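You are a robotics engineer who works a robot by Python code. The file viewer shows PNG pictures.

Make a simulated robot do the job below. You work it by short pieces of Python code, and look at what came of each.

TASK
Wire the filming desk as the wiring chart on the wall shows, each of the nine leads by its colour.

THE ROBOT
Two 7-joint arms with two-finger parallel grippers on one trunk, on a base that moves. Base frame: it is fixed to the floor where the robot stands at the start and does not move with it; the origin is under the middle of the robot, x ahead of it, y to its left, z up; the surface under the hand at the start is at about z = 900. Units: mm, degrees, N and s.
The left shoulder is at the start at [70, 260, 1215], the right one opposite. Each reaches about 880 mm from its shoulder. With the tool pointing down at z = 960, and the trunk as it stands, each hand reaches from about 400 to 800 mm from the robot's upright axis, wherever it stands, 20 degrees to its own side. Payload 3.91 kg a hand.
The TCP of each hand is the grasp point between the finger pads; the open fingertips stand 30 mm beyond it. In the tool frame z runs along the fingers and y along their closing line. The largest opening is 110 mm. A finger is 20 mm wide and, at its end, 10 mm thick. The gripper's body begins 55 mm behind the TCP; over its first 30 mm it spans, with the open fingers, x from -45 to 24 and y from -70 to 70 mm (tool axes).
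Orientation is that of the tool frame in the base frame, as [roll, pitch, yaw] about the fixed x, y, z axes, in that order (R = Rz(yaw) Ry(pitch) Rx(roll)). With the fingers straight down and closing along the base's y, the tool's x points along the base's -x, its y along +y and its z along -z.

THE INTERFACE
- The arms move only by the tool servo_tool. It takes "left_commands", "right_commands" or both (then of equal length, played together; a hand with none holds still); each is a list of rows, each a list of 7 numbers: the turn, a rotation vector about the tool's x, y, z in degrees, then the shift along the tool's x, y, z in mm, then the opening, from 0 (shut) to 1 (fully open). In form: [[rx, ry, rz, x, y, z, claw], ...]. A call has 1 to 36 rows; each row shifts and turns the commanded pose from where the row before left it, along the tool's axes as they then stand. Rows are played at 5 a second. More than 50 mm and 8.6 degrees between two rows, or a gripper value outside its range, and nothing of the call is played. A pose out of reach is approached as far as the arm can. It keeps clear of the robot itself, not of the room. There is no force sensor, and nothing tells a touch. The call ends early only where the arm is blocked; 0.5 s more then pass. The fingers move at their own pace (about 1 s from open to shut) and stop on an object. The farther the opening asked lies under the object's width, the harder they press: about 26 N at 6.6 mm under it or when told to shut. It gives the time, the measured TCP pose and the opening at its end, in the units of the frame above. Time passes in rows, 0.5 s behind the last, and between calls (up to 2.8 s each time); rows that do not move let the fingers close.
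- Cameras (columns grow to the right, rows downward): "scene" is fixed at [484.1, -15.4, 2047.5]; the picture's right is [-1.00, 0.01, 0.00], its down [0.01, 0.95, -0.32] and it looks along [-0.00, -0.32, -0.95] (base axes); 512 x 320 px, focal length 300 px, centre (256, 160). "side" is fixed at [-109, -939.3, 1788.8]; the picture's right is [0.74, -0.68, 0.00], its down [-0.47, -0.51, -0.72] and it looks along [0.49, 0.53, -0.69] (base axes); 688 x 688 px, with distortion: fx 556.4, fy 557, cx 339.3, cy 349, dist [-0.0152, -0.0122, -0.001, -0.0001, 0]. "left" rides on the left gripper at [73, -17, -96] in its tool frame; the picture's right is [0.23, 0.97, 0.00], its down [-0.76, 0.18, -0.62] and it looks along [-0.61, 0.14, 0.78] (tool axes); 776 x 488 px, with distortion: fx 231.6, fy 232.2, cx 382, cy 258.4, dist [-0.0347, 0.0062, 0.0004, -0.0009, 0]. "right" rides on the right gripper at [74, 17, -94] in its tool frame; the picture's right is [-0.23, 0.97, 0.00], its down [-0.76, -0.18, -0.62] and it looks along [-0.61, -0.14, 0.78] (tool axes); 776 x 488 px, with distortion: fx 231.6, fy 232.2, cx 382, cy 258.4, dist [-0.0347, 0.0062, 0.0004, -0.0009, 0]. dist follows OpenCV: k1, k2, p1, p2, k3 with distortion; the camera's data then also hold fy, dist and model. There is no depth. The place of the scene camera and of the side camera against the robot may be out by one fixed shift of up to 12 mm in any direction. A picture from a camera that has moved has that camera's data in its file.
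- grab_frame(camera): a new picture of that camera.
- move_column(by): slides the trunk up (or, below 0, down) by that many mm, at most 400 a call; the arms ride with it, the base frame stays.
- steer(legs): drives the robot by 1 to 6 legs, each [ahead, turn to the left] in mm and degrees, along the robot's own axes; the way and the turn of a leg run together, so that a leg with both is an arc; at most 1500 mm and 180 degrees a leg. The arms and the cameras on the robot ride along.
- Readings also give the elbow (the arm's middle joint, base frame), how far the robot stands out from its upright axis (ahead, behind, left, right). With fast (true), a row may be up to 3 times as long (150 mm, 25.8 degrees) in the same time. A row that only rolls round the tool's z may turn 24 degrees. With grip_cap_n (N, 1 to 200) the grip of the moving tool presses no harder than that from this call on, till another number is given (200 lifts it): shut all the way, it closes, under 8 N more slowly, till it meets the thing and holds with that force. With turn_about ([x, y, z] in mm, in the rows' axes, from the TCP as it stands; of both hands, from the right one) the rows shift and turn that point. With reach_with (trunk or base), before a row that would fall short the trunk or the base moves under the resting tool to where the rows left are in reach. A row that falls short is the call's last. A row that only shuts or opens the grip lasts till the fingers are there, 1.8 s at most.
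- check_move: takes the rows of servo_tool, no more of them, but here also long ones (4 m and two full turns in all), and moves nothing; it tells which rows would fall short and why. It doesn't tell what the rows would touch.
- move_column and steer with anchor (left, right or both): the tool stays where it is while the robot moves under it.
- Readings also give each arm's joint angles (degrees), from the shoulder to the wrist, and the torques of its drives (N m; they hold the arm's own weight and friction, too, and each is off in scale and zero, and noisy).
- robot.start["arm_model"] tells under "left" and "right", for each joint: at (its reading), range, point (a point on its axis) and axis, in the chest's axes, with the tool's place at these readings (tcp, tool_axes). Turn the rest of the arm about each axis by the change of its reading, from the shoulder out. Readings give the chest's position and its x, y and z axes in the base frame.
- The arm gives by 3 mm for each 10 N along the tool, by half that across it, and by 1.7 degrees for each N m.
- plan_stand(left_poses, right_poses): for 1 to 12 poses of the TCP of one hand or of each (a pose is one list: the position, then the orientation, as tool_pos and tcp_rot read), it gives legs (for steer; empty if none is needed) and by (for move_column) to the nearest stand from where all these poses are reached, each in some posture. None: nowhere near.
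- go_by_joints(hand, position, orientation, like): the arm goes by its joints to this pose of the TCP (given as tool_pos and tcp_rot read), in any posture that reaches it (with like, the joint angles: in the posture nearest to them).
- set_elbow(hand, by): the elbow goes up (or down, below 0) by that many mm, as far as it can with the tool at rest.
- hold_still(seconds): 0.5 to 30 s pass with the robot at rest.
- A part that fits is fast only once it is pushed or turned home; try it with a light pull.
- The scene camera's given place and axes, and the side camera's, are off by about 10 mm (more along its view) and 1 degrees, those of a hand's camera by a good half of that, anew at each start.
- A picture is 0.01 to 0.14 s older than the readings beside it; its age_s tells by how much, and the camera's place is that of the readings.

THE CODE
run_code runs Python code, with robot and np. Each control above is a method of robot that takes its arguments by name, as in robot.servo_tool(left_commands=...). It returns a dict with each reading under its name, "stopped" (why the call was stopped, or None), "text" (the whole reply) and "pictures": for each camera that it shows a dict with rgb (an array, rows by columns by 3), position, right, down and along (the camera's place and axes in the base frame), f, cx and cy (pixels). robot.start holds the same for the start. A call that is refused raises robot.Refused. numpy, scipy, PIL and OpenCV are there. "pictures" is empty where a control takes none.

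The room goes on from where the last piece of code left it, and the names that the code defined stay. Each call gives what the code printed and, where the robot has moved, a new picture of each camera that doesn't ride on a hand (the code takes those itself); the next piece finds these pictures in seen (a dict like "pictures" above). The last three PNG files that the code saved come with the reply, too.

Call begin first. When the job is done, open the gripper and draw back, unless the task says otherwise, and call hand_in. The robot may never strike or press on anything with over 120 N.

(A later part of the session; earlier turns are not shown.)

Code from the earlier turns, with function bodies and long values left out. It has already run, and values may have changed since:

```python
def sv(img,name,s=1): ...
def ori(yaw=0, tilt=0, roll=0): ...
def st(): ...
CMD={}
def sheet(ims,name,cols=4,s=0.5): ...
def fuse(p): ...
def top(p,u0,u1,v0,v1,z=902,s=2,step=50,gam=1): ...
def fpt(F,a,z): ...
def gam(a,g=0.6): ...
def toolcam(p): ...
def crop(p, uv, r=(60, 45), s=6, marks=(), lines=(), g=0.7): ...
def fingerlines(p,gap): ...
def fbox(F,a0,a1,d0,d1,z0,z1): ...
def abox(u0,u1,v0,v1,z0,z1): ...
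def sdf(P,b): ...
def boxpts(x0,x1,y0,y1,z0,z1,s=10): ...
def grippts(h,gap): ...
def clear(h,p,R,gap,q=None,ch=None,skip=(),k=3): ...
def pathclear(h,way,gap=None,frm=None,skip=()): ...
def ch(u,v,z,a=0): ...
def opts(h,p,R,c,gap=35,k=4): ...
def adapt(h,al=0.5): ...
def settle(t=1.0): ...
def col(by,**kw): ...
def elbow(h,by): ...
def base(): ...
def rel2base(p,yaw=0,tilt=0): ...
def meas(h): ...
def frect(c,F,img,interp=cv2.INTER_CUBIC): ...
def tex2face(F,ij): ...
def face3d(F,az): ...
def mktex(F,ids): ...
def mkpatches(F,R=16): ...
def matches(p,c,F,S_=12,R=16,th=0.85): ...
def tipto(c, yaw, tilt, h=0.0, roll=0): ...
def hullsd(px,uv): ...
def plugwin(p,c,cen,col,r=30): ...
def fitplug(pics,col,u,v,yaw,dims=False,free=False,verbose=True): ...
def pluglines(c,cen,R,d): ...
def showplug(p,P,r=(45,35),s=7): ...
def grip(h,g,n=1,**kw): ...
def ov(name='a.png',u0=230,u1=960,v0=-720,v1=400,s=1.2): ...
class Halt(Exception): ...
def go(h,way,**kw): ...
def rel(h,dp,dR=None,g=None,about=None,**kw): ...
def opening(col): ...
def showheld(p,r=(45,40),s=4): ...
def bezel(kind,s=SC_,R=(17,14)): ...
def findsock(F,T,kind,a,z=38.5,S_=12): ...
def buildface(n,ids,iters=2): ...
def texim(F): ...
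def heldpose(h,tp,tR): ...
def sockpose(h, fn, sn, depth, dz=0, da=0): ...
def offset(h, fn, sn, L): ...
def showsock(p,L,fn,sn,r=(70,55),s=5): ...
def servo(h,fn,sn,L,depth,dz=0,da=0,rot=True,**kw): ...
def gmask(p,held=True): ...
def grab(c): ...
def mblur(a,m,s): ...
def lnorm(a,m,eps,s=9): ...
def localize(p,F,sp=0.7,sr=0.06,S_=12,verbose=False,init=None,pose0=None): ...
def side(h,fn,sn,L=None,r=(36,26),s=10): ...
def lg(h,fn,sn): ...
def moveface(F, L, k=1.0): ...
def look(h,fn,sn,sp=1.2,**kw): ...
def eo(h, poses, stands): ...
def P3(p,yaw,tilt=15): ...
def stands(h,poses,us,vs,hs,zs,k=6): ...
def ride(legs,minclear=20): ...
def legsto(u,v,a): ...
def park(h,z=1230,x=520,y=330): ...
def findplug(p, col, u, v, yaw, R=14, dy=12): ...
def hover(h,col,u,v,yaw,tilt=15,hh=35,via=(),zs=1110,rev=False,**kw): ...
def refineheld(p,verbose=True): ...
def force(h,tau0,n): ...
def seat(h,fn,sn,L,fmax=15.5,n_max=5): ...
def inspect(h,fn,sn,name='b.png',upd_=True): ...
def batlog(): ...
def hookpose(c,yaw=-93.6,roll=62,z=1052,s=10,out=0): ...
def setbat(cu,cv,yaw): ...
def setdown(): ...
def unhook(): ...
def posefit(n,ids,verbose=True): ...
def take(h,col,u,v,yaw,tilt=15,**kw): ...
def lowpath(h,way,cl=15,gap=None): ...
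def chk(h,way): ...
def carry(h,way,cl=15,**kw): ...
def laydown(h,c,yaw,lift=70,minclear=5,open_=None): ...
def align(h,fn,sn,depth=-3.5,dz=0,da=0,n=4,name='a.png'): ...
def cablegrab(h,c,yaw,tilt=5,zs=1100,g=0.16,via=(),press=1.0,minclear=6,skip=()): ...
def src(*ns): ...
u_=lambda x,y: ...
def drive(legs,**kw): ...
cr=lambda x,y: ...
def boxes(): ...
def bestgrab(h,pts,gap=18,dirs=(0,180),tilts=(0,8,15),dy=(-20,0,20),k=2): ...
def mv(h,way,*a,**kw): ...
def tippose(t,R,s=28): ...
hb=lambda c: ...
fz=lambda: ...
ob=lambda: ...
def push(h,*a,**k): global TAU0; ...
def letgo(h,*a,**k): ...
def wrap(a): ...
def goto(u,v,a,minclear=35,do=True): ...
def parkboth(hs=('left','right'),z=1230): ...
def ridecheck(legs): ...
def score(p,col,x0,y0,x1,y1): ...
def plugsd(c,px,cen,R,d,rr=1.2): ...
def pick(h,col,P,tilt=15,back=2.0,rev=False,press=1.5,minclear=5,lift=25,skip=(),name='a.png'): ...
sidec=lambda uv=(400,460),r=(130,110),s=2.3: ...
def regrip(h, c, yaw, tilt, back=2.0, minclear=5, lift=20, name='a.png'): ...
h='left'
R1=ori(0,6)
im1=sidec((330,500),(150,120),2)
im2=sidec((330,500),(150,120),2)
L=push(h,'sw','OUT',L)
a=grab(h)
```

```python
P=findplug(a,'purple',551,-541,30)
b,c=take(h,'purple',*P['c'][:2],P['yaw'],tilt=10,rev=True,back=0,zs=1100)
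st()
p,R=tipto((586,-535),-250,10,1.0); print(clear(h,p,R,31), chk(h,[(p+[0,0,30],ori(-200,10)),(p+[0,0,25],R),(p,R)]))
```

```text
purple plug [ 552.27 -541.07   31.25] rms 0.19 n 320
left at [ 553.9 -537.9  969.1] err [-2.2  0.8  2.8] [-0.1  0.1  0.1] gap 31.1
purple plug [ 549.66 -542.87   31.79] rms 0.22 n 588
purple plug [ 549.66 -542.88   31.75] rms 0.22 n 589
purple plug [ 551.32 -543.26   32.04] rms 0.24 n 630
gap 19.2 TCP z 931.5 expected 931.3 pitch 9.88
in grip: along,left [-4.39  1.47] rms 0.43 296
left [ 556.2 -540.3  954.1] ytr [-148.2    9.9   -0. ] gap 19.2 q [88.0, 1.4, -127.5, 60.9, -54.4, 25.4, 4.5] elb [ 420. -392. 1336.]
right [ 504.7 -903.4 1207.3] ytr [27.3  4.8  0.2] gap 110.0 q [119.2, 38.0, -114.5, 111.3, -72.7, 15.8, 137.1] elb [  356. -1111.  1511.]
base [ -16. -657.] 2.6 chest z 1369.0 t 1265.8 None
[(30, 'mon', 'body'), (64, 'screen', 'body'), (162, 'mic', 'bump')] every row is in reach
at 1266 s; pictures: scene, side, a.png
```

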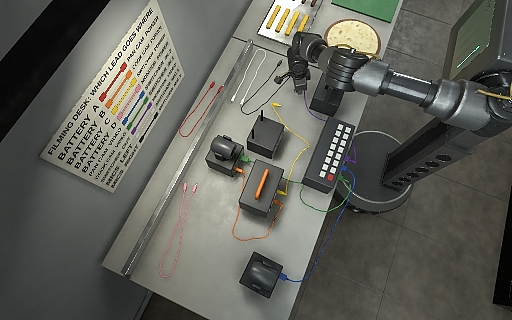

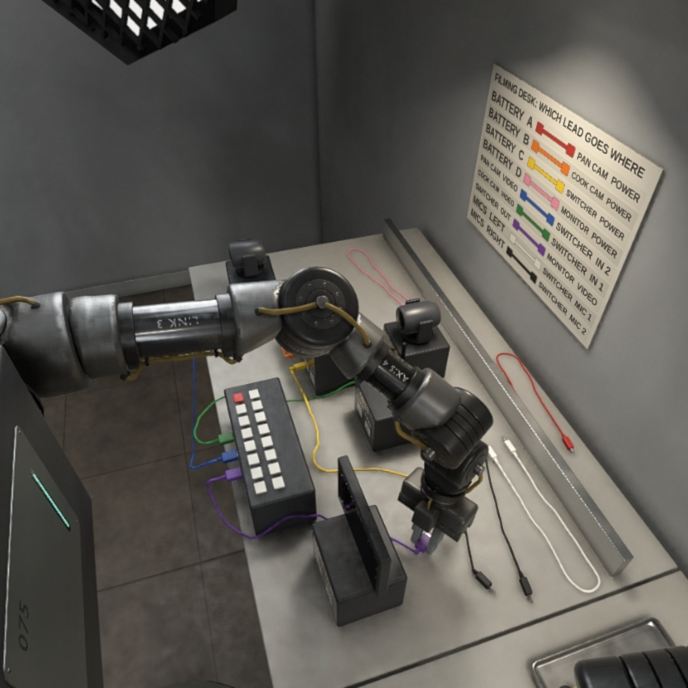

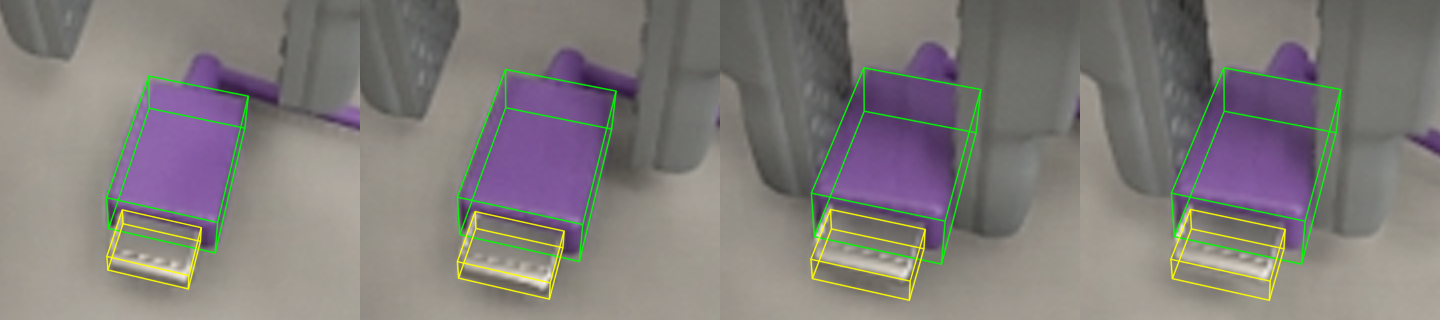

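```python
go(h,([585,-530,960],ori(-200,10)),step=20,al=0)
laydown(h,(586,-535),-250,lift=110)
go(h,([585,-500,1110],ori(-160,12)),step=30,al=0); go(h,([580,-500,1090],ori(-75,15)),step=30)
a=grab(h); P=findplug(a,'purple',586,-535,-70); sv(top(a,380,700,-700,-300,s=2),'b.png',1)
p,R=tipto(P['c'][:2],P['yaw'],15,0); print(clear(h,p,R,31))
```

```text
left at [ 586.  -530.4  959.4] err [ 1.  -0.4 -0.6] [-0.2  0.2  0. ] gap 19.0
left at [ 588.7 -540.4  931.7] err [ 1.1 -1.1 -0.6] [ 0.  -0.1 -0.1] gap 19.0
left at [ 585.3 -499.  1110.6] err [0.3 1.  0.6] [ 0.1 -0.2  0.1] gap 29.8
left at [ 580.1 -500.8 1088. ] err [ 0.1 -0.8 -2. ] [ 0.1 -0.1  0.1] gap 29.8
purple plug [ 588.46 -537.23  -67.15] rms 0.18 n 510
[(18, 'mon', 'body'), (46, 'screen', 'body'), (90, 'mic', 'camera')]
at 1278 s; pictures: scene, side, b.png
```

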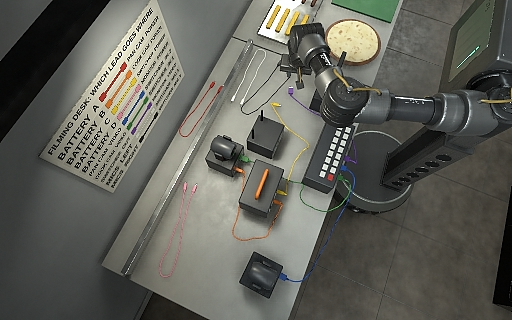

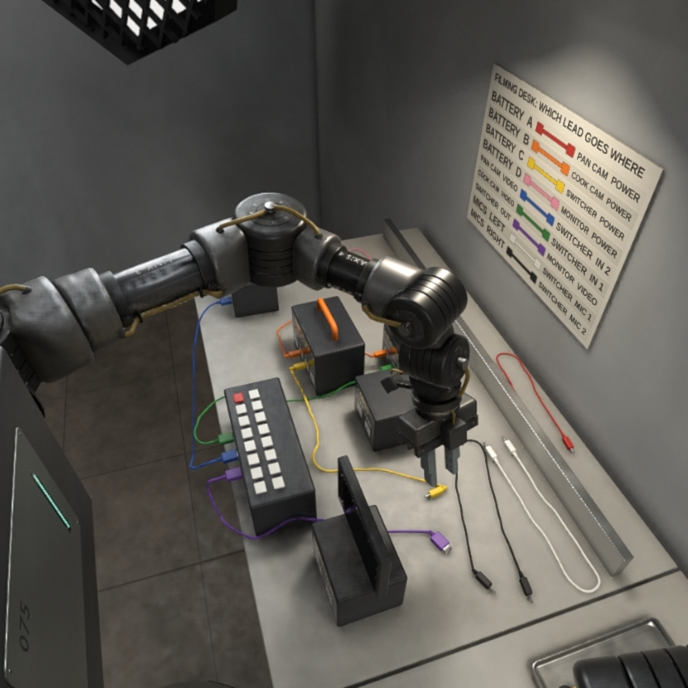

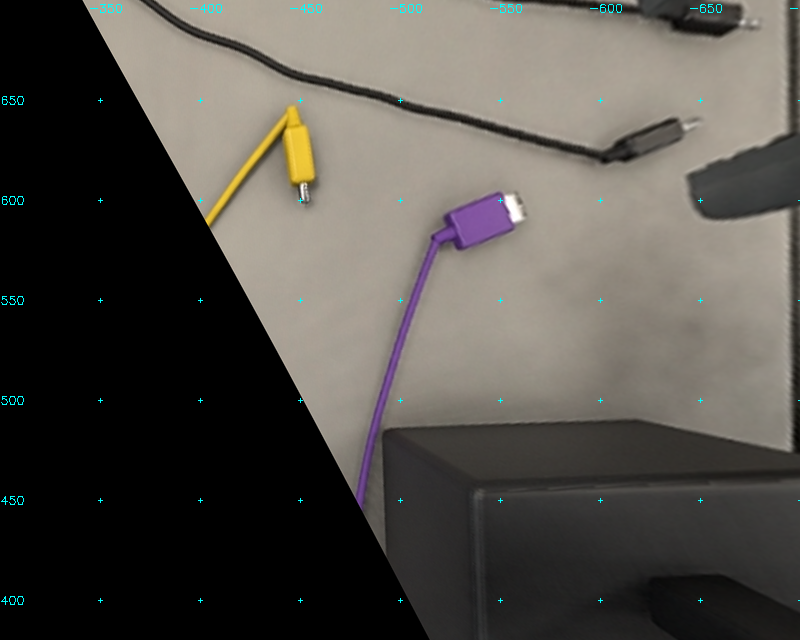

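```python
b,c=take(h,'purple',*P['c'][:2],P['yaw'],tilt=15,zs=1060)
p,R=sockpose('left','mon','VIDEO',9); print(p,clear('left',p,R,19,k=3))
stands('left',[P3(p,0,15)],[-320,-280,-240,-200],[-670],[3],[1300,1370,1420])
```

```text
left at [ 586.1 -532.8  965.3] err [ 0.2 -1.8 -1.3] [ 0.  -0.  -0.3] gap 29.8
purple plug [ 587.46 -537.95  -68.46] rms 0.23 n 768
purple plug [ 587.47 -537.95  -68.43] rms 0.23 n 768
purple plug [ 588.76 -539.23  -68.08] rms 0.27 n 763
gap 18.8 TCP z 931.6 expected 931.6 pitch 14.95
in grip: along,left [-0.65  0.31] rms 0.29 372
[ 356.58407369 -578.93406661  964.369683  ] [(5, 'mon', 'finger'), (21, 'screen', 'bump'), (75, 'sw', 'body')]
(-280, -670, 3, 1420) [23.] [ 72   0 -99  49 -61 -18 134]
(-240, -670, 3, 1420) [20.] [ 72   5 -99  64 -64 -24 143]
(-280, -670, 3, 1370) [19.] [  79    2 -102   57  -65  -15  142]
(-320, -670, 3, 1300) [18.] [  88   -2 -107   49  -66   -2  141]
(-320, -670, 3, 1370) [18.] [  79   -5 -105   38  -62   -6  132]
(-200, -670, 3, 1420) [17.] [ 71   8 -99  75 -67 -29 151]
at 1284 s; pictures: scene, side, a.png
```

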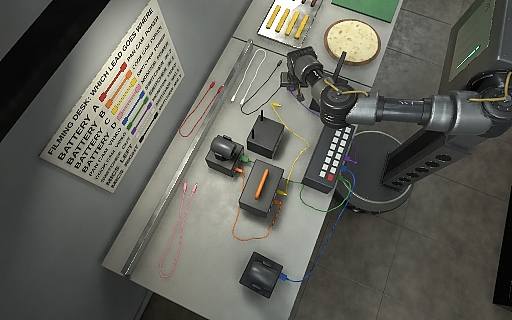

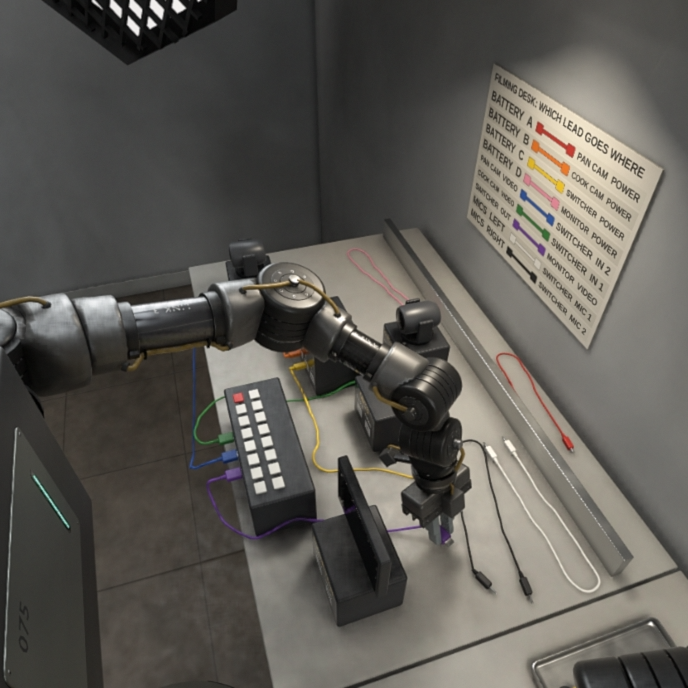

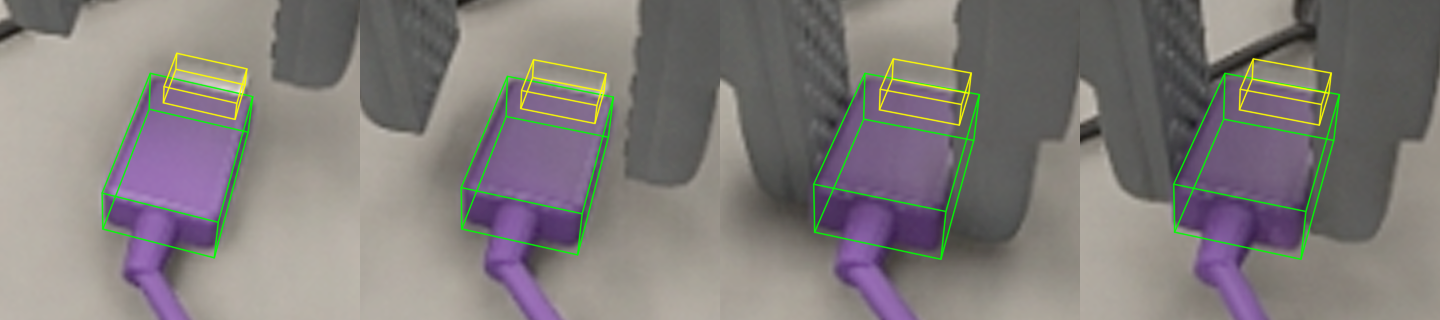

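```python
R0=CMD[h][1]; R1=ori(0,15)
W=[([565,-490,1000],R0),([530,-420,1090],ori(-50,15)),([495,-405,1165],ori(-15,15)),([470,-432,1190],R1)]
print(pathclear(h,W)); go(h,W,step=28); im1=sidec((350,500),(150,120),2)
print(ridecheck([[-230,0]])); drive([[-230,0]]); st(); im2=sidec((330,500),(150,120),2)
sheet([im1,im2],'a.png',2,1)
```

```text
[(19, 'mon', 'body'), (14, 'screen', 'body'), (19, 'screen', 'body'), (31, 'screen', 'finger')]
NOT MOVED left hand would fall short: row 4 (row 4: joint 5, 7 at its end (1 is at the shoulder); short by 8.0 mm and 3.0 degrees; the last pose is in reach with the trunk moved by -150.0 mm; with reach_with the robot looks for a place from which the rows are in reach)
Traceback (most recent call last):
  File "code241", line 3, in <module>
    print(pathclear(h,W)); go(h,W,step=28); im1=sidec((350,500),(150,120),2)
                           ~~^^^^^^^^^^^^^
  File "code49", line 5, in go
    if not _go(h,way,**kw): raise Halt('move not made or stopped')
                            ^^^^^^^^^^^^^^^^^^^^^^^^^^^^^^^^^^^^^^
Halt: move not made or stopped
at 1284 s; pictures: scene, side
```

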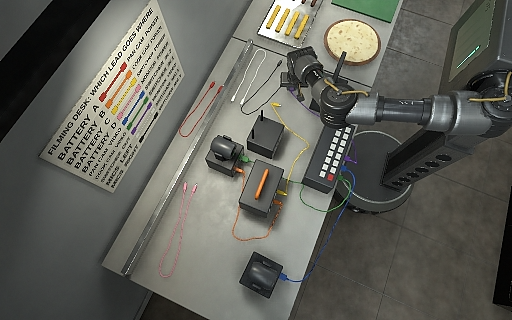

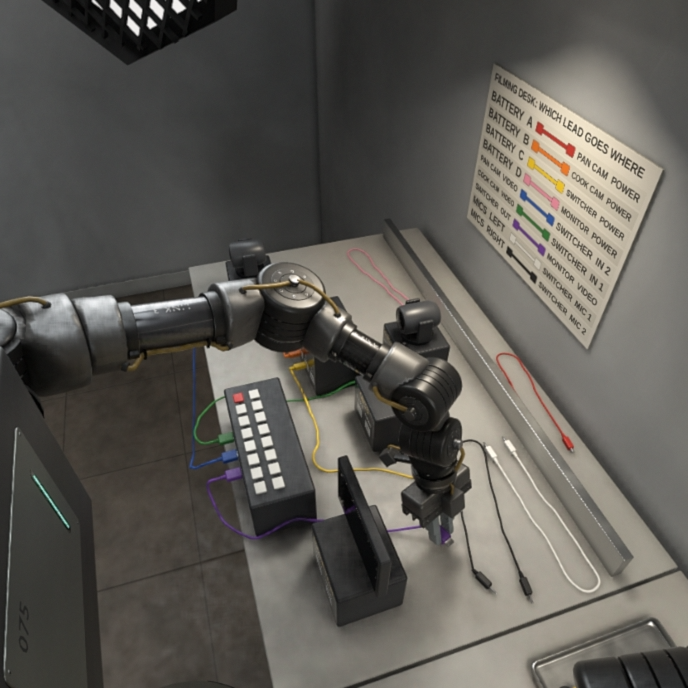

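```python
W=[([568,-490,1000],R0),([538,-418,1090],ori(-50,15)),([505,-405,1165],ori(-40,12)),([480,-432,1190],ori(-35,10))]
print(pathclear(h,W)); go(h,W,step=28); im1=sidec((350,500),(150,120),2)
print(ridecheck([[-240,0]])); drive([[-240,0]]); st(); im2=sidec((330,500),(150,120),2)
sheet([im1,im2],'a.png',2,1)
```

```text
[(19, 'mon', 'body'), (20, 'screen', 'body'), (25, 'screen', 'body'), (35, 'screen', 'finger')]
left at [ 480.8 -433.2 1191.1] err [ 0.8 -1.2  1.1] [ 0.  -0.1 -0.1] gap 18.8
((22, 'screen', 'finger', 'left'), array([-256., -668.,    3.]))
base [-251. -666.] 3.2 None
left [ 242.  -441.2 1190.8] ytr [-35.  10.   0.] gap 18.8 q [112.8, 33.6, -107.1, 115.3, -70.8, 8.4, 134.2] elb [ 100. -205. 1490.]
right [ 270.2 -910.8 1207.2] ytr [27.6  4.7  0.3] gap 110.0 q [119.0, 38.0, -114.5, 111.3, -72.6, 15.6, 137.1] elb [  125. -1124.  1512.]
base [-251. -666.] 3.2 chest z 1370.0 t 1290.8 None
at 1291 s; pictures: scene, side, a.png
```

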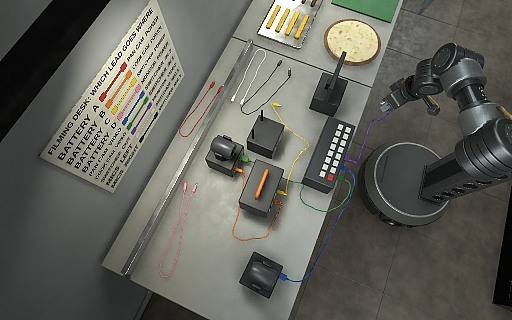

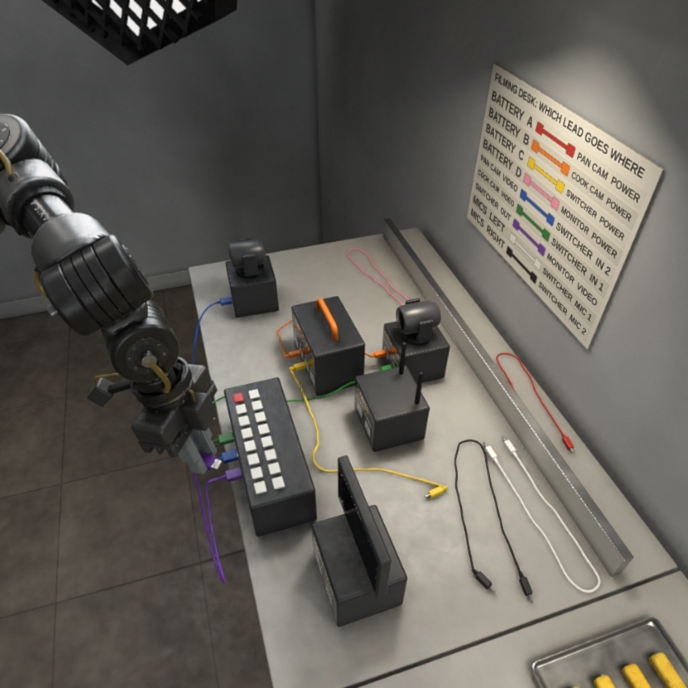

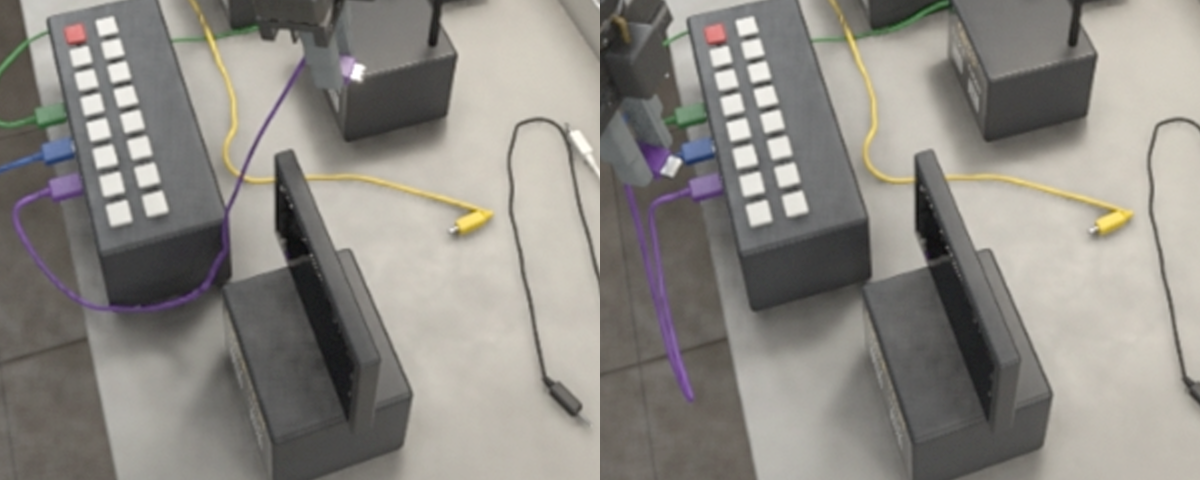

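```python
p,R=sockpose(h,'mon','VIDEO',-14)
go(h,[([270,-560,1060],ori(-20,13)),(p+[-10,0,20],R),(p,R)],step=25,minclear=8)
L=align(h,'mon','VIDEO'); st()
```

```text
left at [ 335.6 -579.1  964.1] err [ 2.1  0.2 -0.3] [-0.1  0.   0.2] gap 18.8
depth,right,up [-12.47   1.04  -1.72] ypr [ 0.2  0.  -0.2] n 57 med 0.7 d [ 0.5 -0.7 -1.3  0.1] sd [0.23 0.08 0.13 0.14]
face [ 378. -569.  900.] 0.8
depth,right,up [-5.08 -0.81  0.44] ypr [ 0.2  0.  -0.2] n 64 med 0.55 d [-0.6  0.1 -1.1 -0.1] sd [0.21 0.07 0.12 0.13]
depth,right,up [-3.52 -0.22  0.38] ypr [ 0.3 -0.1 -0.1] n 70 med 0.65 d [-0.3  0.3 -1.  -0.1] sd [0.22 0.07 0.12 0.13]
left [ 344.3 -578.5  965.9] ytr [ 1.  14.9 -0.1] gap 18.8 q [84.5, 3.9, -113.2, 73.3, -60.2, -12.6, 158.3] elb [ 181. -391. 1319.]
right [ 270.4 -911.1 1207. ] ytr [27.6  4.7  0.3] gap 110.0 q [119.0, 38.0, -114.5, 111.3, -72.7, 15.6, 137.1] elb [  124. -1121.  1512.]
base [-251. -666.] 3.2 chest z 1369.6 t 1296.0 None
at 1296 s; pictures: scene, side, a.png
```

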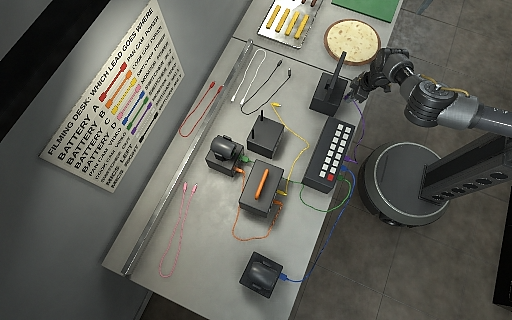

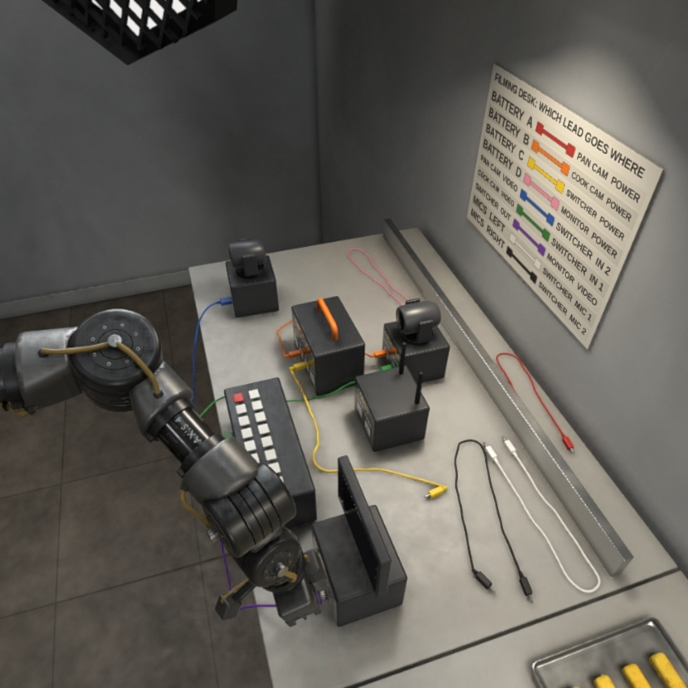

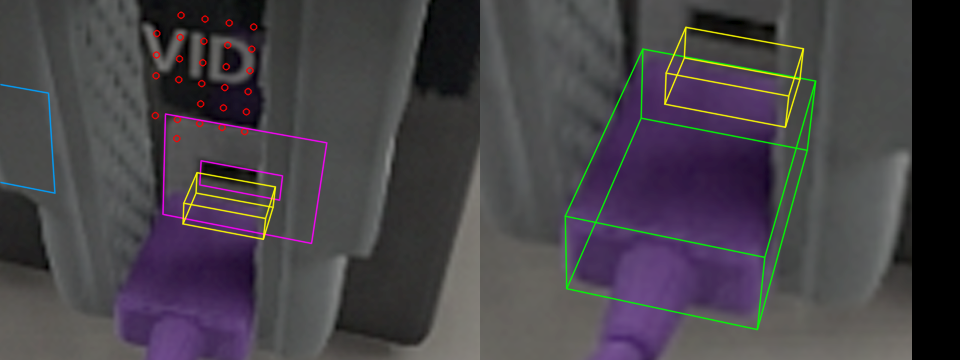

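```python
L=push(h,'mon','VIDEO',L)
if L['why']=='home': letgo(h,'mon','VIDEO',L,wide=0.4)
```

```text
0N -1.2(-0.4,-0.0) | 1N 0.1(-0.3,-0.1) | 1N 0.8(-0.0,-0.2) | 3N 1.6(0.1,-0.1) | 6N 3.2(-0.1,-0.3) | 8N 3.5(0.0,-0.1) | 10N 4.5(0.1,-0.1) | 9N 7.2(0.1,-0.2) | 9N 8.7(0.1,-0.2) | 9N 9.1(0.1,-0.2) | 12N 9.2(0.1,-0.3)
END home ypr [-0.2  0.7  0.1] n 101
pull F -3.9 depth,right,up [ 9.06  0.24 -0.1 ] ypr [-0.4 -0.3 -0.1] n 100 med 0.6 d [-1.3  0.4 -0.3  0.4] sd [0.21 0.08 0.11 0.14]
loc n 176 med 0.56 d [-0.05  0.38 -0.65] [ 0.02  0.02 -0.    0.35] sd [0.13 0.05 0.1  0.1 ]
face [ 378.  -569.4  900. ] 1.15
at 1306 s; pictures: scene, side, a.png, b.png
```

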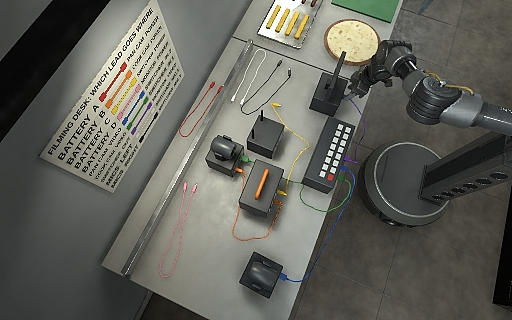

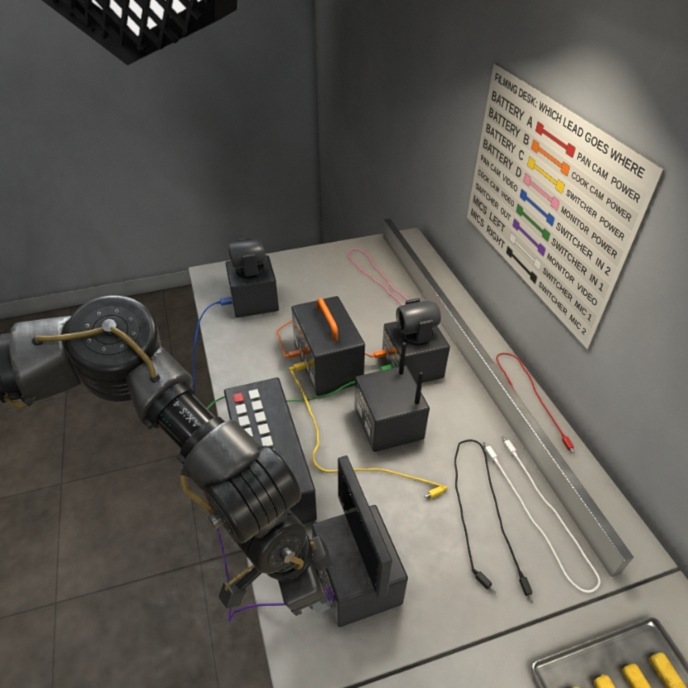

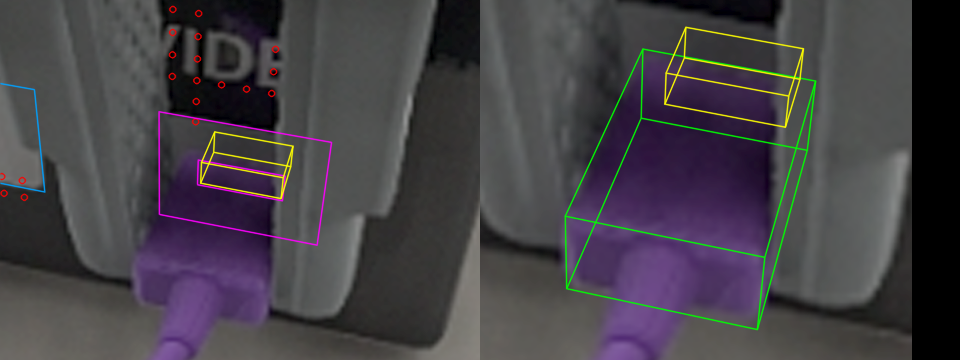

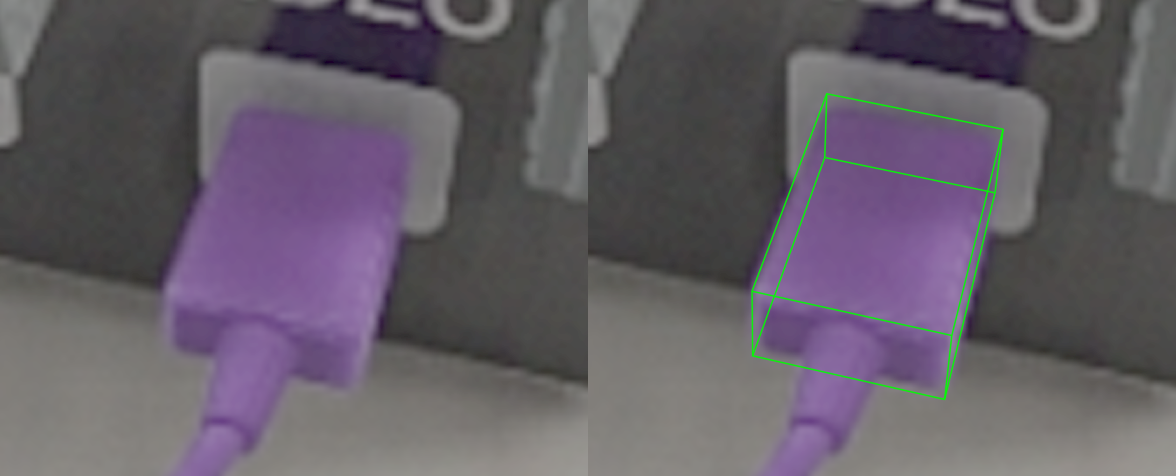

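```python
go(h,[([320,-575,1090],ori(-10,15)),([300,-450,1200],ori(-90,8))],step=35,minclear=7)
stands('left',[P3([270,-195,964],0,15),P3([200,-110,1050],0,15)],[-320,-280,-240,-200],[-670],[3,10],[1250,1300,1370])
print(ridecheck([[235,0]])); drive([[235,0]])
go(h,([625,-440,1060],ori(-160,12),0.0),step=35); st()
a=grab(h); sv(top(a,500,720,-560,-320,s=3),'b.png',1); P=findplug(a,'yellow',622,-449,-172)
```

```text
left at [ 300.8 -448.8 1200.2] err [0.8 1.2 0.2] [-0.  -0.1 -0.1] gap 44.1
(-320, -670, 10, 1370) [31. 26.] [  93   52 -110   79  -58    1  108]
(-280, -670, 10, 1370) [31. 25.] [  94   58 -110   88  -59   -3  110]
(-320, -670, 3, 1370) [32. 24.] [  93   64 -109   86  -60   -2  109]
(-240, -670, 10, 1370) [31. 24.] [  94   64 -109   97  -60   -6  112]
(-280, -670, 3, 1370) [31. 23.] [  93   70 -108   94  -61   -5  110]
(-200, -670, 10, 1370) [31. 23.] [  93   70 -108  104  -61   -9  113]
((33, 'screen', 'finger', 'left'), array([ -17., -653.,    3.]))
base [ -14. -660.] 2.6 None
left at [ 624.1 -441.7 1059.9] err [-0.9 -1.7 -0.1] [ 0.1  0.1 -0.2] gap 0.0
left [ 624.1 -441.7 1059.9] ytr [-160.2   12.1   -0.1] gap 0.0 q [96.9, 0.8, -139.5, 43.1, -63.4, 50.3, -26.3] elb [ 424. -392. 1387.]
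right [ 510.1 -903.4 1206.1] ytr [27.3  4.8  0.3] gap 110.0 q [119.7, 38.0, -114.3, 111.2, -73.1, 16.4, 137.0] elb [  361. -1111.  1508.]
base [ -14. -660.] 2.6 chest z 1363.0 t 1315.4 None
yellow plug [ 619.29 -450.6  -171.71] rms 0.26 n 524
at 1315 s; pictures: scene, side, b.png
```

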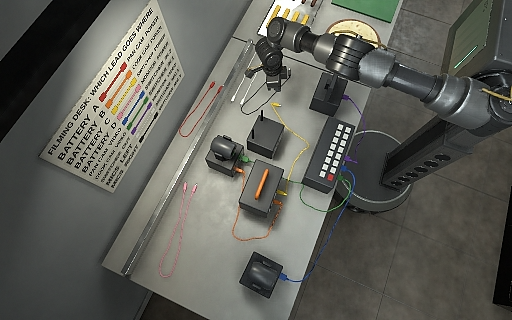

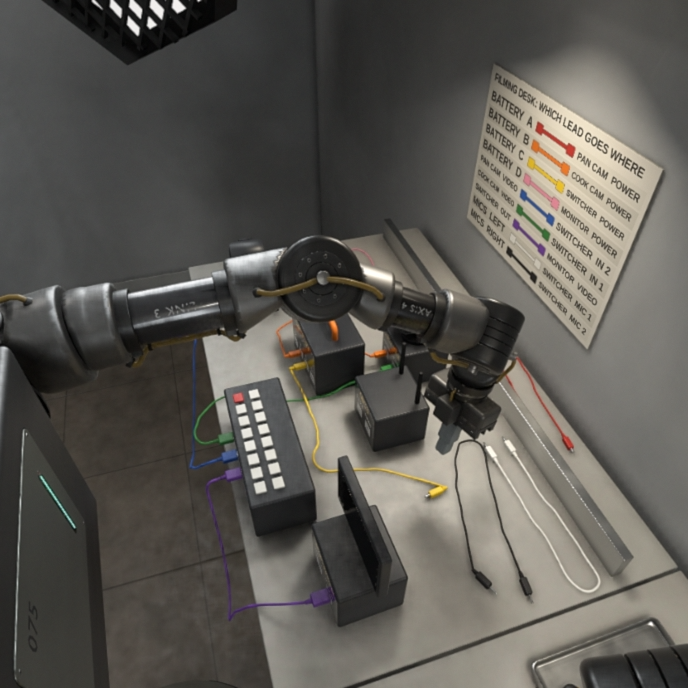

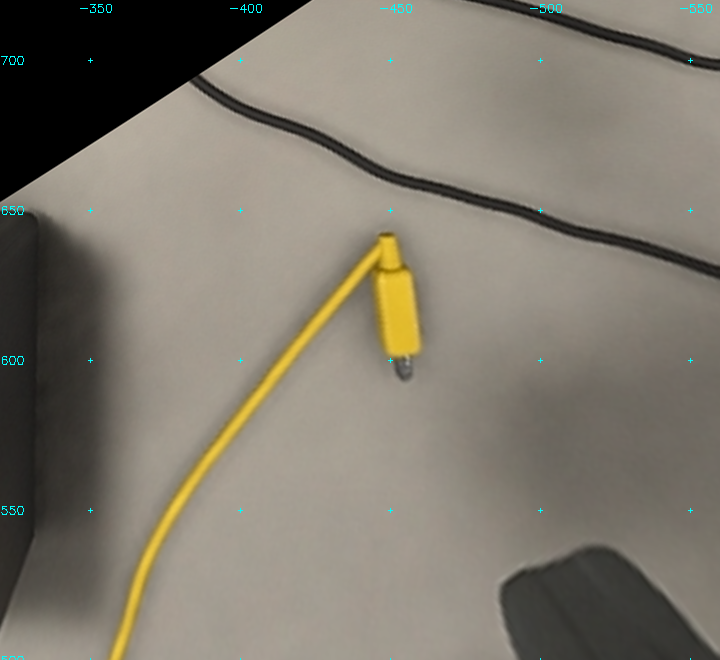

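```python
for y in (-150,-170,-190,-210,-240):
    print(y,[clear(h,*tipto(c,y,10,0.5),0,k=1)[0] for c in ((583,-432),(628,-410))])
```

```text
-150 [(16, 'mic', 'camera'), (-3, 'mic', 'body')]
-170 [(24, 'mic', 'body'), (4, 'mic', 'body')]
-190 [(30, 'mic', 'body'), (8, 'mic', 'body')]
-210 [(34, 'mic', 'body'), (12, 'mic', 'body')]
-240 [(43, 'mon', 'body'), (32, 'mic', 'bump')]
at 1315 s; pictures: none, as the robot has not moved
```

```python
p0,R=tipto((583,-433),-235,8,0.6); p1,_=tipto((626,-412),-235,8,0.6)
go(h,[([p0[0],p0[1],1040],R),(p0+[0,0,20],R)],step=30); a=grab(h); e=CMD[h][0]-fuse(a)[0]; print(e)
go(h,[(p0+e*[.5,.5,.6],R),(p1+e*[.5,.5,.6],R)],step=8,al=0); b=grab(h)
rel(h,[-5,-3,0]); rel(h,[0,0,90],step=25); a=grab(h); sv(top(a,500,720,-560,-320,s=3),'b.png',1)
```

```text
left at [ 586.2 -436.2  950.1] err [ 1.1 -0.3 -1.6] [-0.1 -0.2 -0.1] gap 0.0
[0.09721393 1.35541036 0.45224628]
left at [ 626.4 -415.   932.1] err [-1.7 -0.7  0.1] [-0.2 -0.1 -0.1] gap 0.0
at 1323 s; pictures: scene, side, b.png
```

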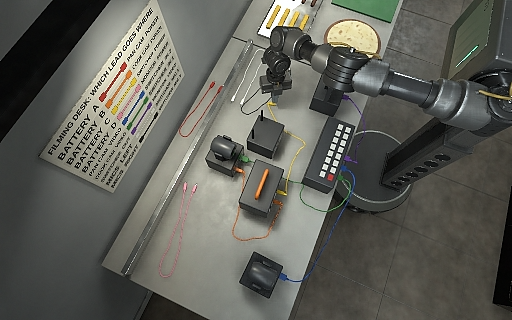

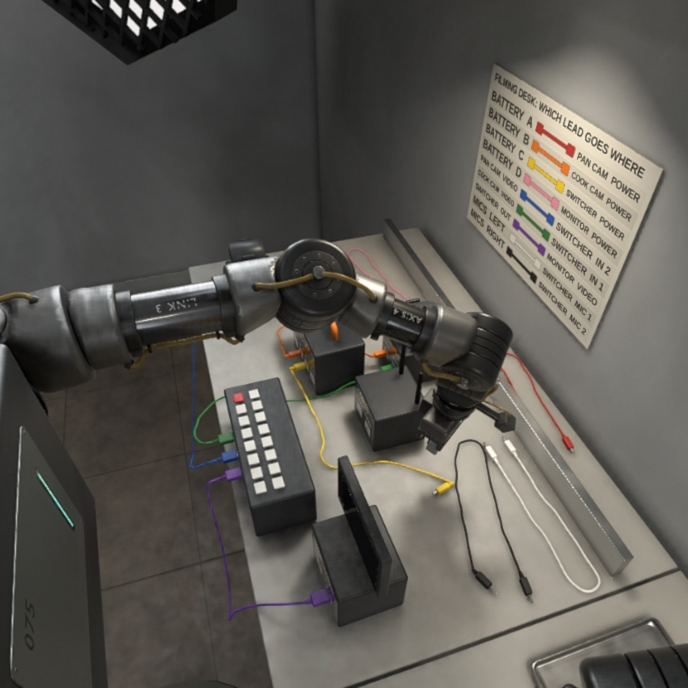

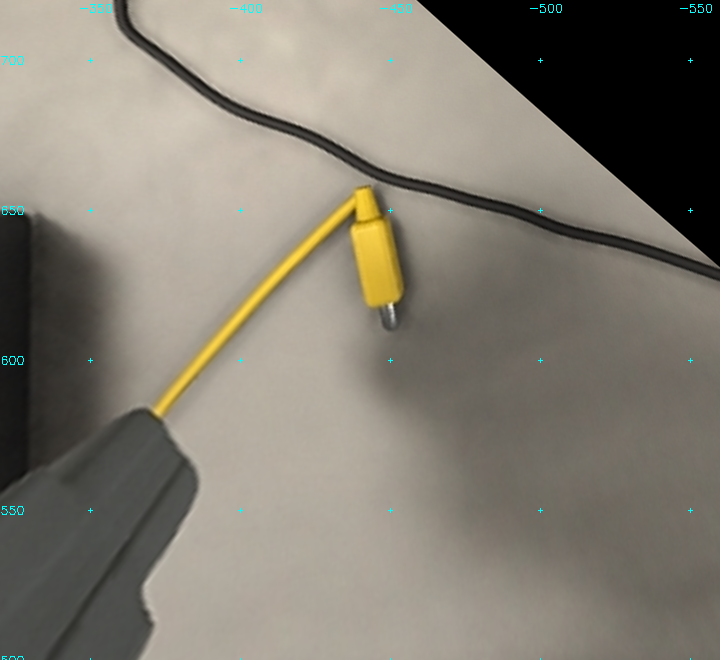

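```python
P=findplug(a,'yellow',633,-446,-168)
b,c=take(h,'yellow',*P['c'][:2],P['yaw'],tilt=12,back=-8,zs=1040,lift=15)
st()
```

```text
yellow plug [ 634.86 -446.41 -167.46] rms 0.22 n 663
NOT MOVED left hand would fall short: row 1, 2 (row 1: joint 3 at its end (1 is at the shoulder); short by 10.0 mm and 16.0 degrees; another posture of the arm reaches the last pose; with reach_with the robot looks for a place from which the rows are in reach)
Traceback (most recent call last):
  File "code248", line 2, in <module>
    b,c=take(h,'yellow',*P['c'][:2],P['yaw'],tilt=12,back=-8,zs=1040,lift=15)
        ~~~~^^^^^^^^^^^^^^^^^^^^^^^^^^^^^^^^^^^^^^^^^^^^^^^^^^^^^^^^^^^^^^^^^
  File "code80", line 5, in take
    P=hover(h,col,u,v,yaw,tilt,**kw); b,c=pick(h,col,P,tilt,rev=kw.get('rev',False),skip=kw.get('skip',()),**pk)
  File "code61", line 16, in hover
    go(h,list(via)+[([p[0],p[1],zs],R,opening(col)),(p,R)],**kw)
    ~~^^^^^^^^^^^^^^^^^^^^^^^^^^^^^^^^^^^^^^^^^^^^^^^^^^^^^^^^^^
  File "code49", line 5, in go
    if not _go(h,way,**kw): raise Halt('move not made or stopped')
                            ^^^^^^^^^^^^^^^^^^^^^^^^^^^^^^^^^^^^^^
Halt: move not made or stopped
at 1323 s; pictures: scene, side
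```

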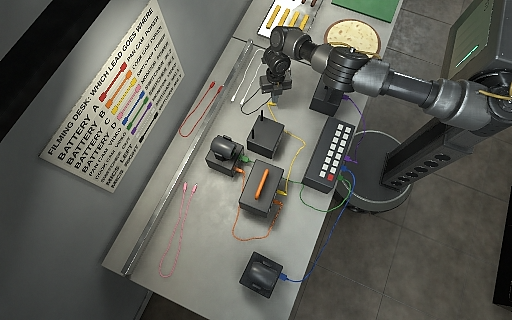

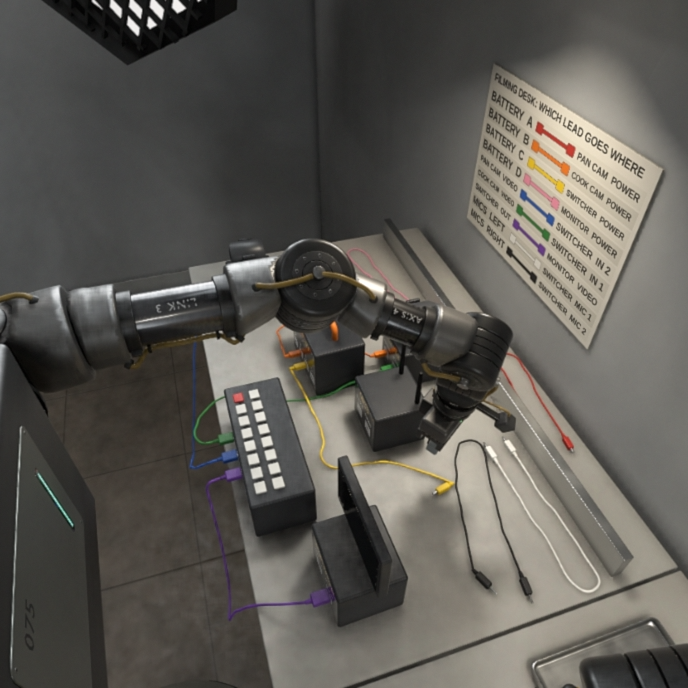

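```python
rel('right',[0,0,60],step=30); col(-90,anchor='left'); st()
b,c=take(h,'yellow',*P['c'][:2],P['yaw'],tilt=8,back=-8,zs=1020,lift=15)
st()
```

```text
col 1280.2 None
left [ 622.3 -417.4 1021.8] ytr [125.    7.9  -0.2] gap 0.0 q [99.8, 6.3, -120.8, 51.2, -80.6, 24.1, -105.0] elb [ 420. -358. 1331.]
right [ 508.4 -901.5 1178.9] ytr [27.3  4.8  0.3] gap 110.0 q [130.1, 35.5, -120.4, 109.8, -70.4, 24.9, 136.7] elb [  337. -1100.  1481.]
base [ -14. -660.] 2.6 chest z 1280.2 t 1327.5 None
left at [ 638.4 -445.7  965.7] err [-0.  -0.1 -0.4] [0.1 0.1 0. ] gap 22.9
yellow plug [ 634.8  -448.05 -167.81] rms 0.26 n 652
yellow plug [ 634.81 -448.05 -167.83] rms 0.26 n 651
yellow plug [ 635.36 -447.55 -167.95] rms 0.29 n 746
gap 11.1 TCP z 931.0 expected 931.1 pitch 7.94
in grip: along,left [0.62 0.  ] rms 0.34 382
left [ 632.2 -446.3  945.1] ytr [-167.9    7.9   -0.1] gap 11.1 q [91.7, -0.6, -133.1, 36.7, -68.4, 40.9, -38.9] elb [ 426. -405. 1269.]
right [ 508.3 -901.4 1178.8] ytr [27.3  4.8  0.4] gap 110.0 q [130.3, 35.5, -120.3, 109.7, -70.5, 25.2, 136.6] elb [  337. -1101.  1478.]
base [ -14. -660.] 2.6 chest z 1278.6 t 1334.0 None
at 1334 s; pictures: scene, side, a.png
```

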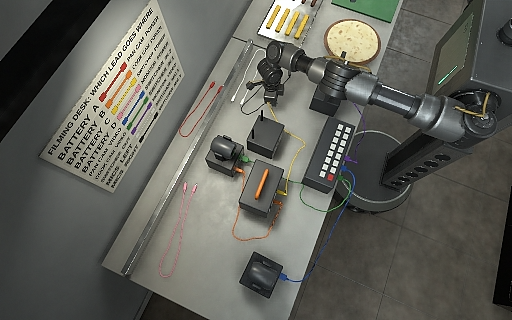

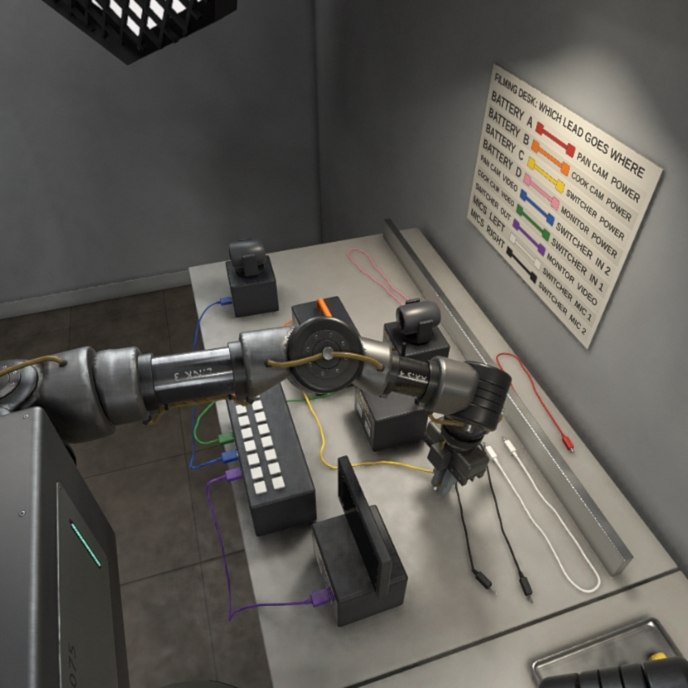

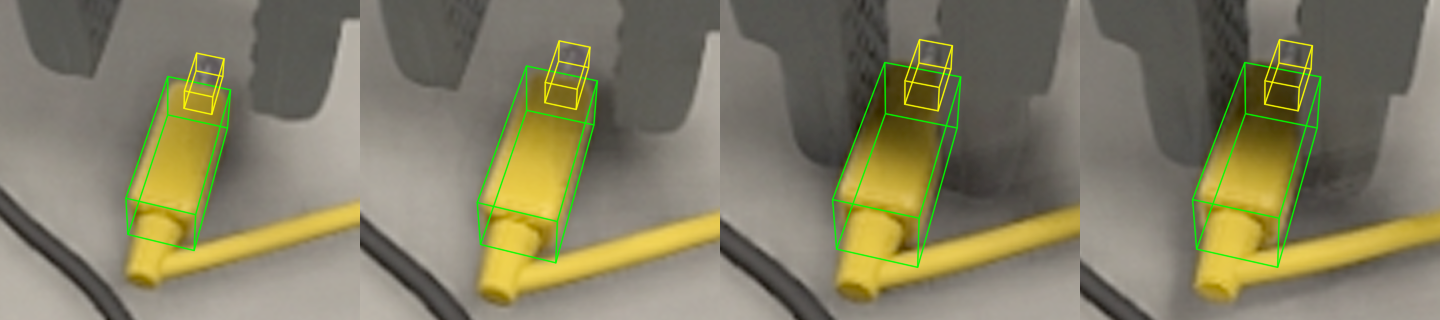

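```python
go(h,[([618,-475,950],ori(-120,8)),([606,-492,950],ori(-75,8))],step=15,al=0,minclear=8)
laydown(h,(605,-494),-72,lift=40)
a=grab(h); P=findplug(a,'yellow',607,-486,-72)
b,c=take(h,'yellow',*P['c'][:2],P['yaw'],tilt=14,zs=980,minclear=8)
```

```text
left at [ 605.9 -491.9  950.1] err [-0.1  0.1  0.1] [ 0.1  0.1 -0. ] gap 11.0
left at [ 603.  -491.7  932.8] err [-0.9 -1.2  0.7] [ 0.2  0.1 -0.1] gap 11.0
yellow plug [ 603.87 -487.41  -68.11] rms 0.22 n 678
left at [ 601.6 -482.4  966.5] err [ 0.1 -0.8 -0. ] [ 0.2  0.1 -0.1] gap 23.1
yellow plug [ 602.83 -486.29  -67.97] rms 0.25 n 667
yellow plug [ 602.84 -486.29  -67.93] rms 0.25 n 669
yellow plug [ 603.38 -487.46  -67.83] rms 0.28 n 664
gap 10.7 TCP z 932.3 expected 931.5 pitch 13.83
in grip: along,left [-1.17  0.98] rms 0.38 229
at 1345 s; pictures: scene, side, a.png
```

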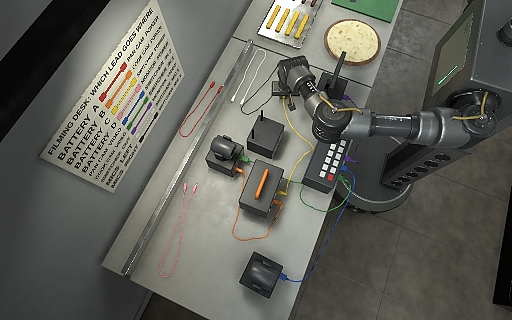

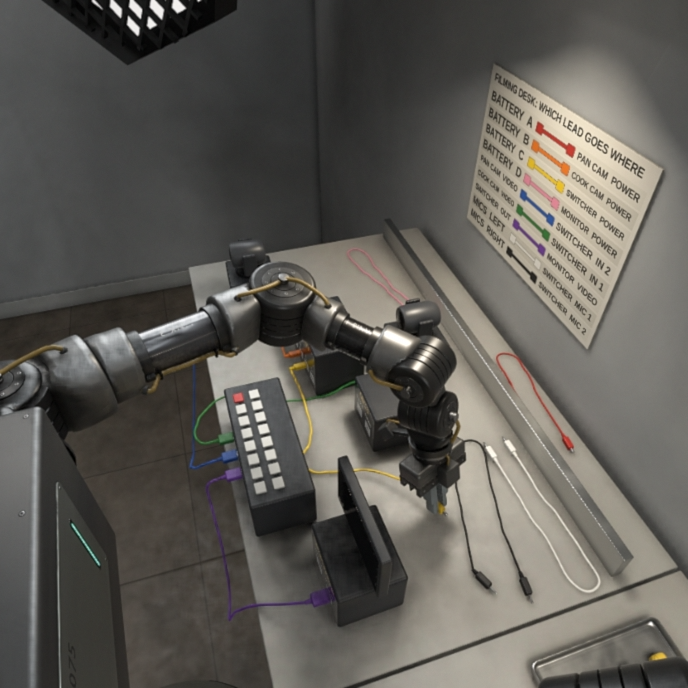

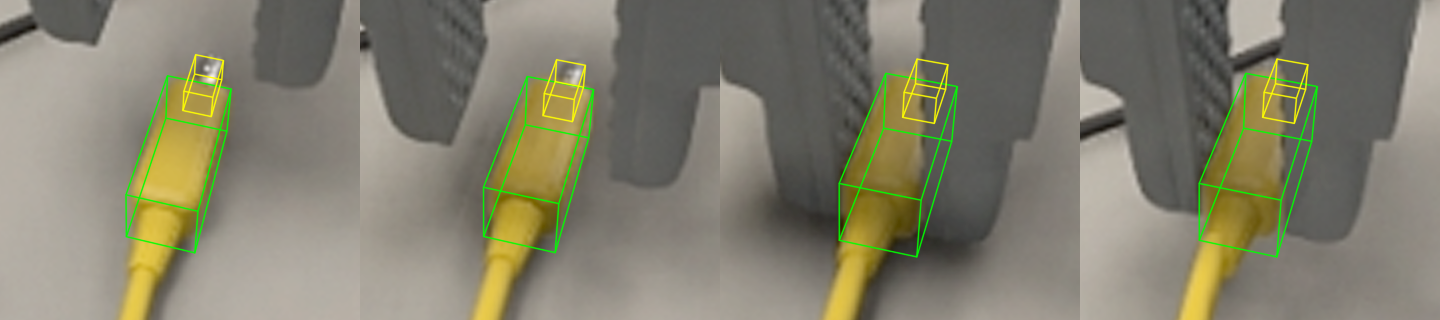

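```python
R0=CMD[h][1]
W=[([570,-440,1040],R0),([520,-370,1100],ori(-50,14)),([470,-230,1120],ori(-20,14)),([430,-100,1120],ori(0,14))]
print(pathclear(h,W)); go(h,W,step=28); im1=sidec((300,400),(130,110),2.3)
print(ridecheck([[-280,0]])); drive([[-280,0]]); st(); im2=sidec((270,420),(130,110),2.3)
sheet([im1,im2],'a.png',2,1)
```

```text
[(43, 'mon', 'body'), (39, 'screen', 'body'), (56, 'screen', 'body'), (72, 'bathandle', 'finger')]
left at [ 428.2  -99.8 1119.2] err [-1.8  0.2 -0.8] [-0.4 -0.   0. ] gap 10.6
((75, 'leg', 'base', ''), array([-294., -673.,    3.]))
base [-287. -666.] 2.4 None
left [ 152.  -112.5 1118.2] ytr [-0.  13.8 -0.1] gap 10.6 q [130.0, 73.6, -121.0, 104.8, -82.3, 6.0, 117.1] elb [-136.  -48. 1354.]
right [ 230.7 -913.4 1178.2] ytr [27.3  4.8  0.3] gap 110.0 q [130.3, 35.5, -120.3, 109.7, -70.5, 25.1, 136.6] elb [   56. -1110.  1475.]
base [-287. -666.] 2.4 chest z 1278.3 t 1353.5 None
at 1354 s; pictures: scene, side, a.png
```

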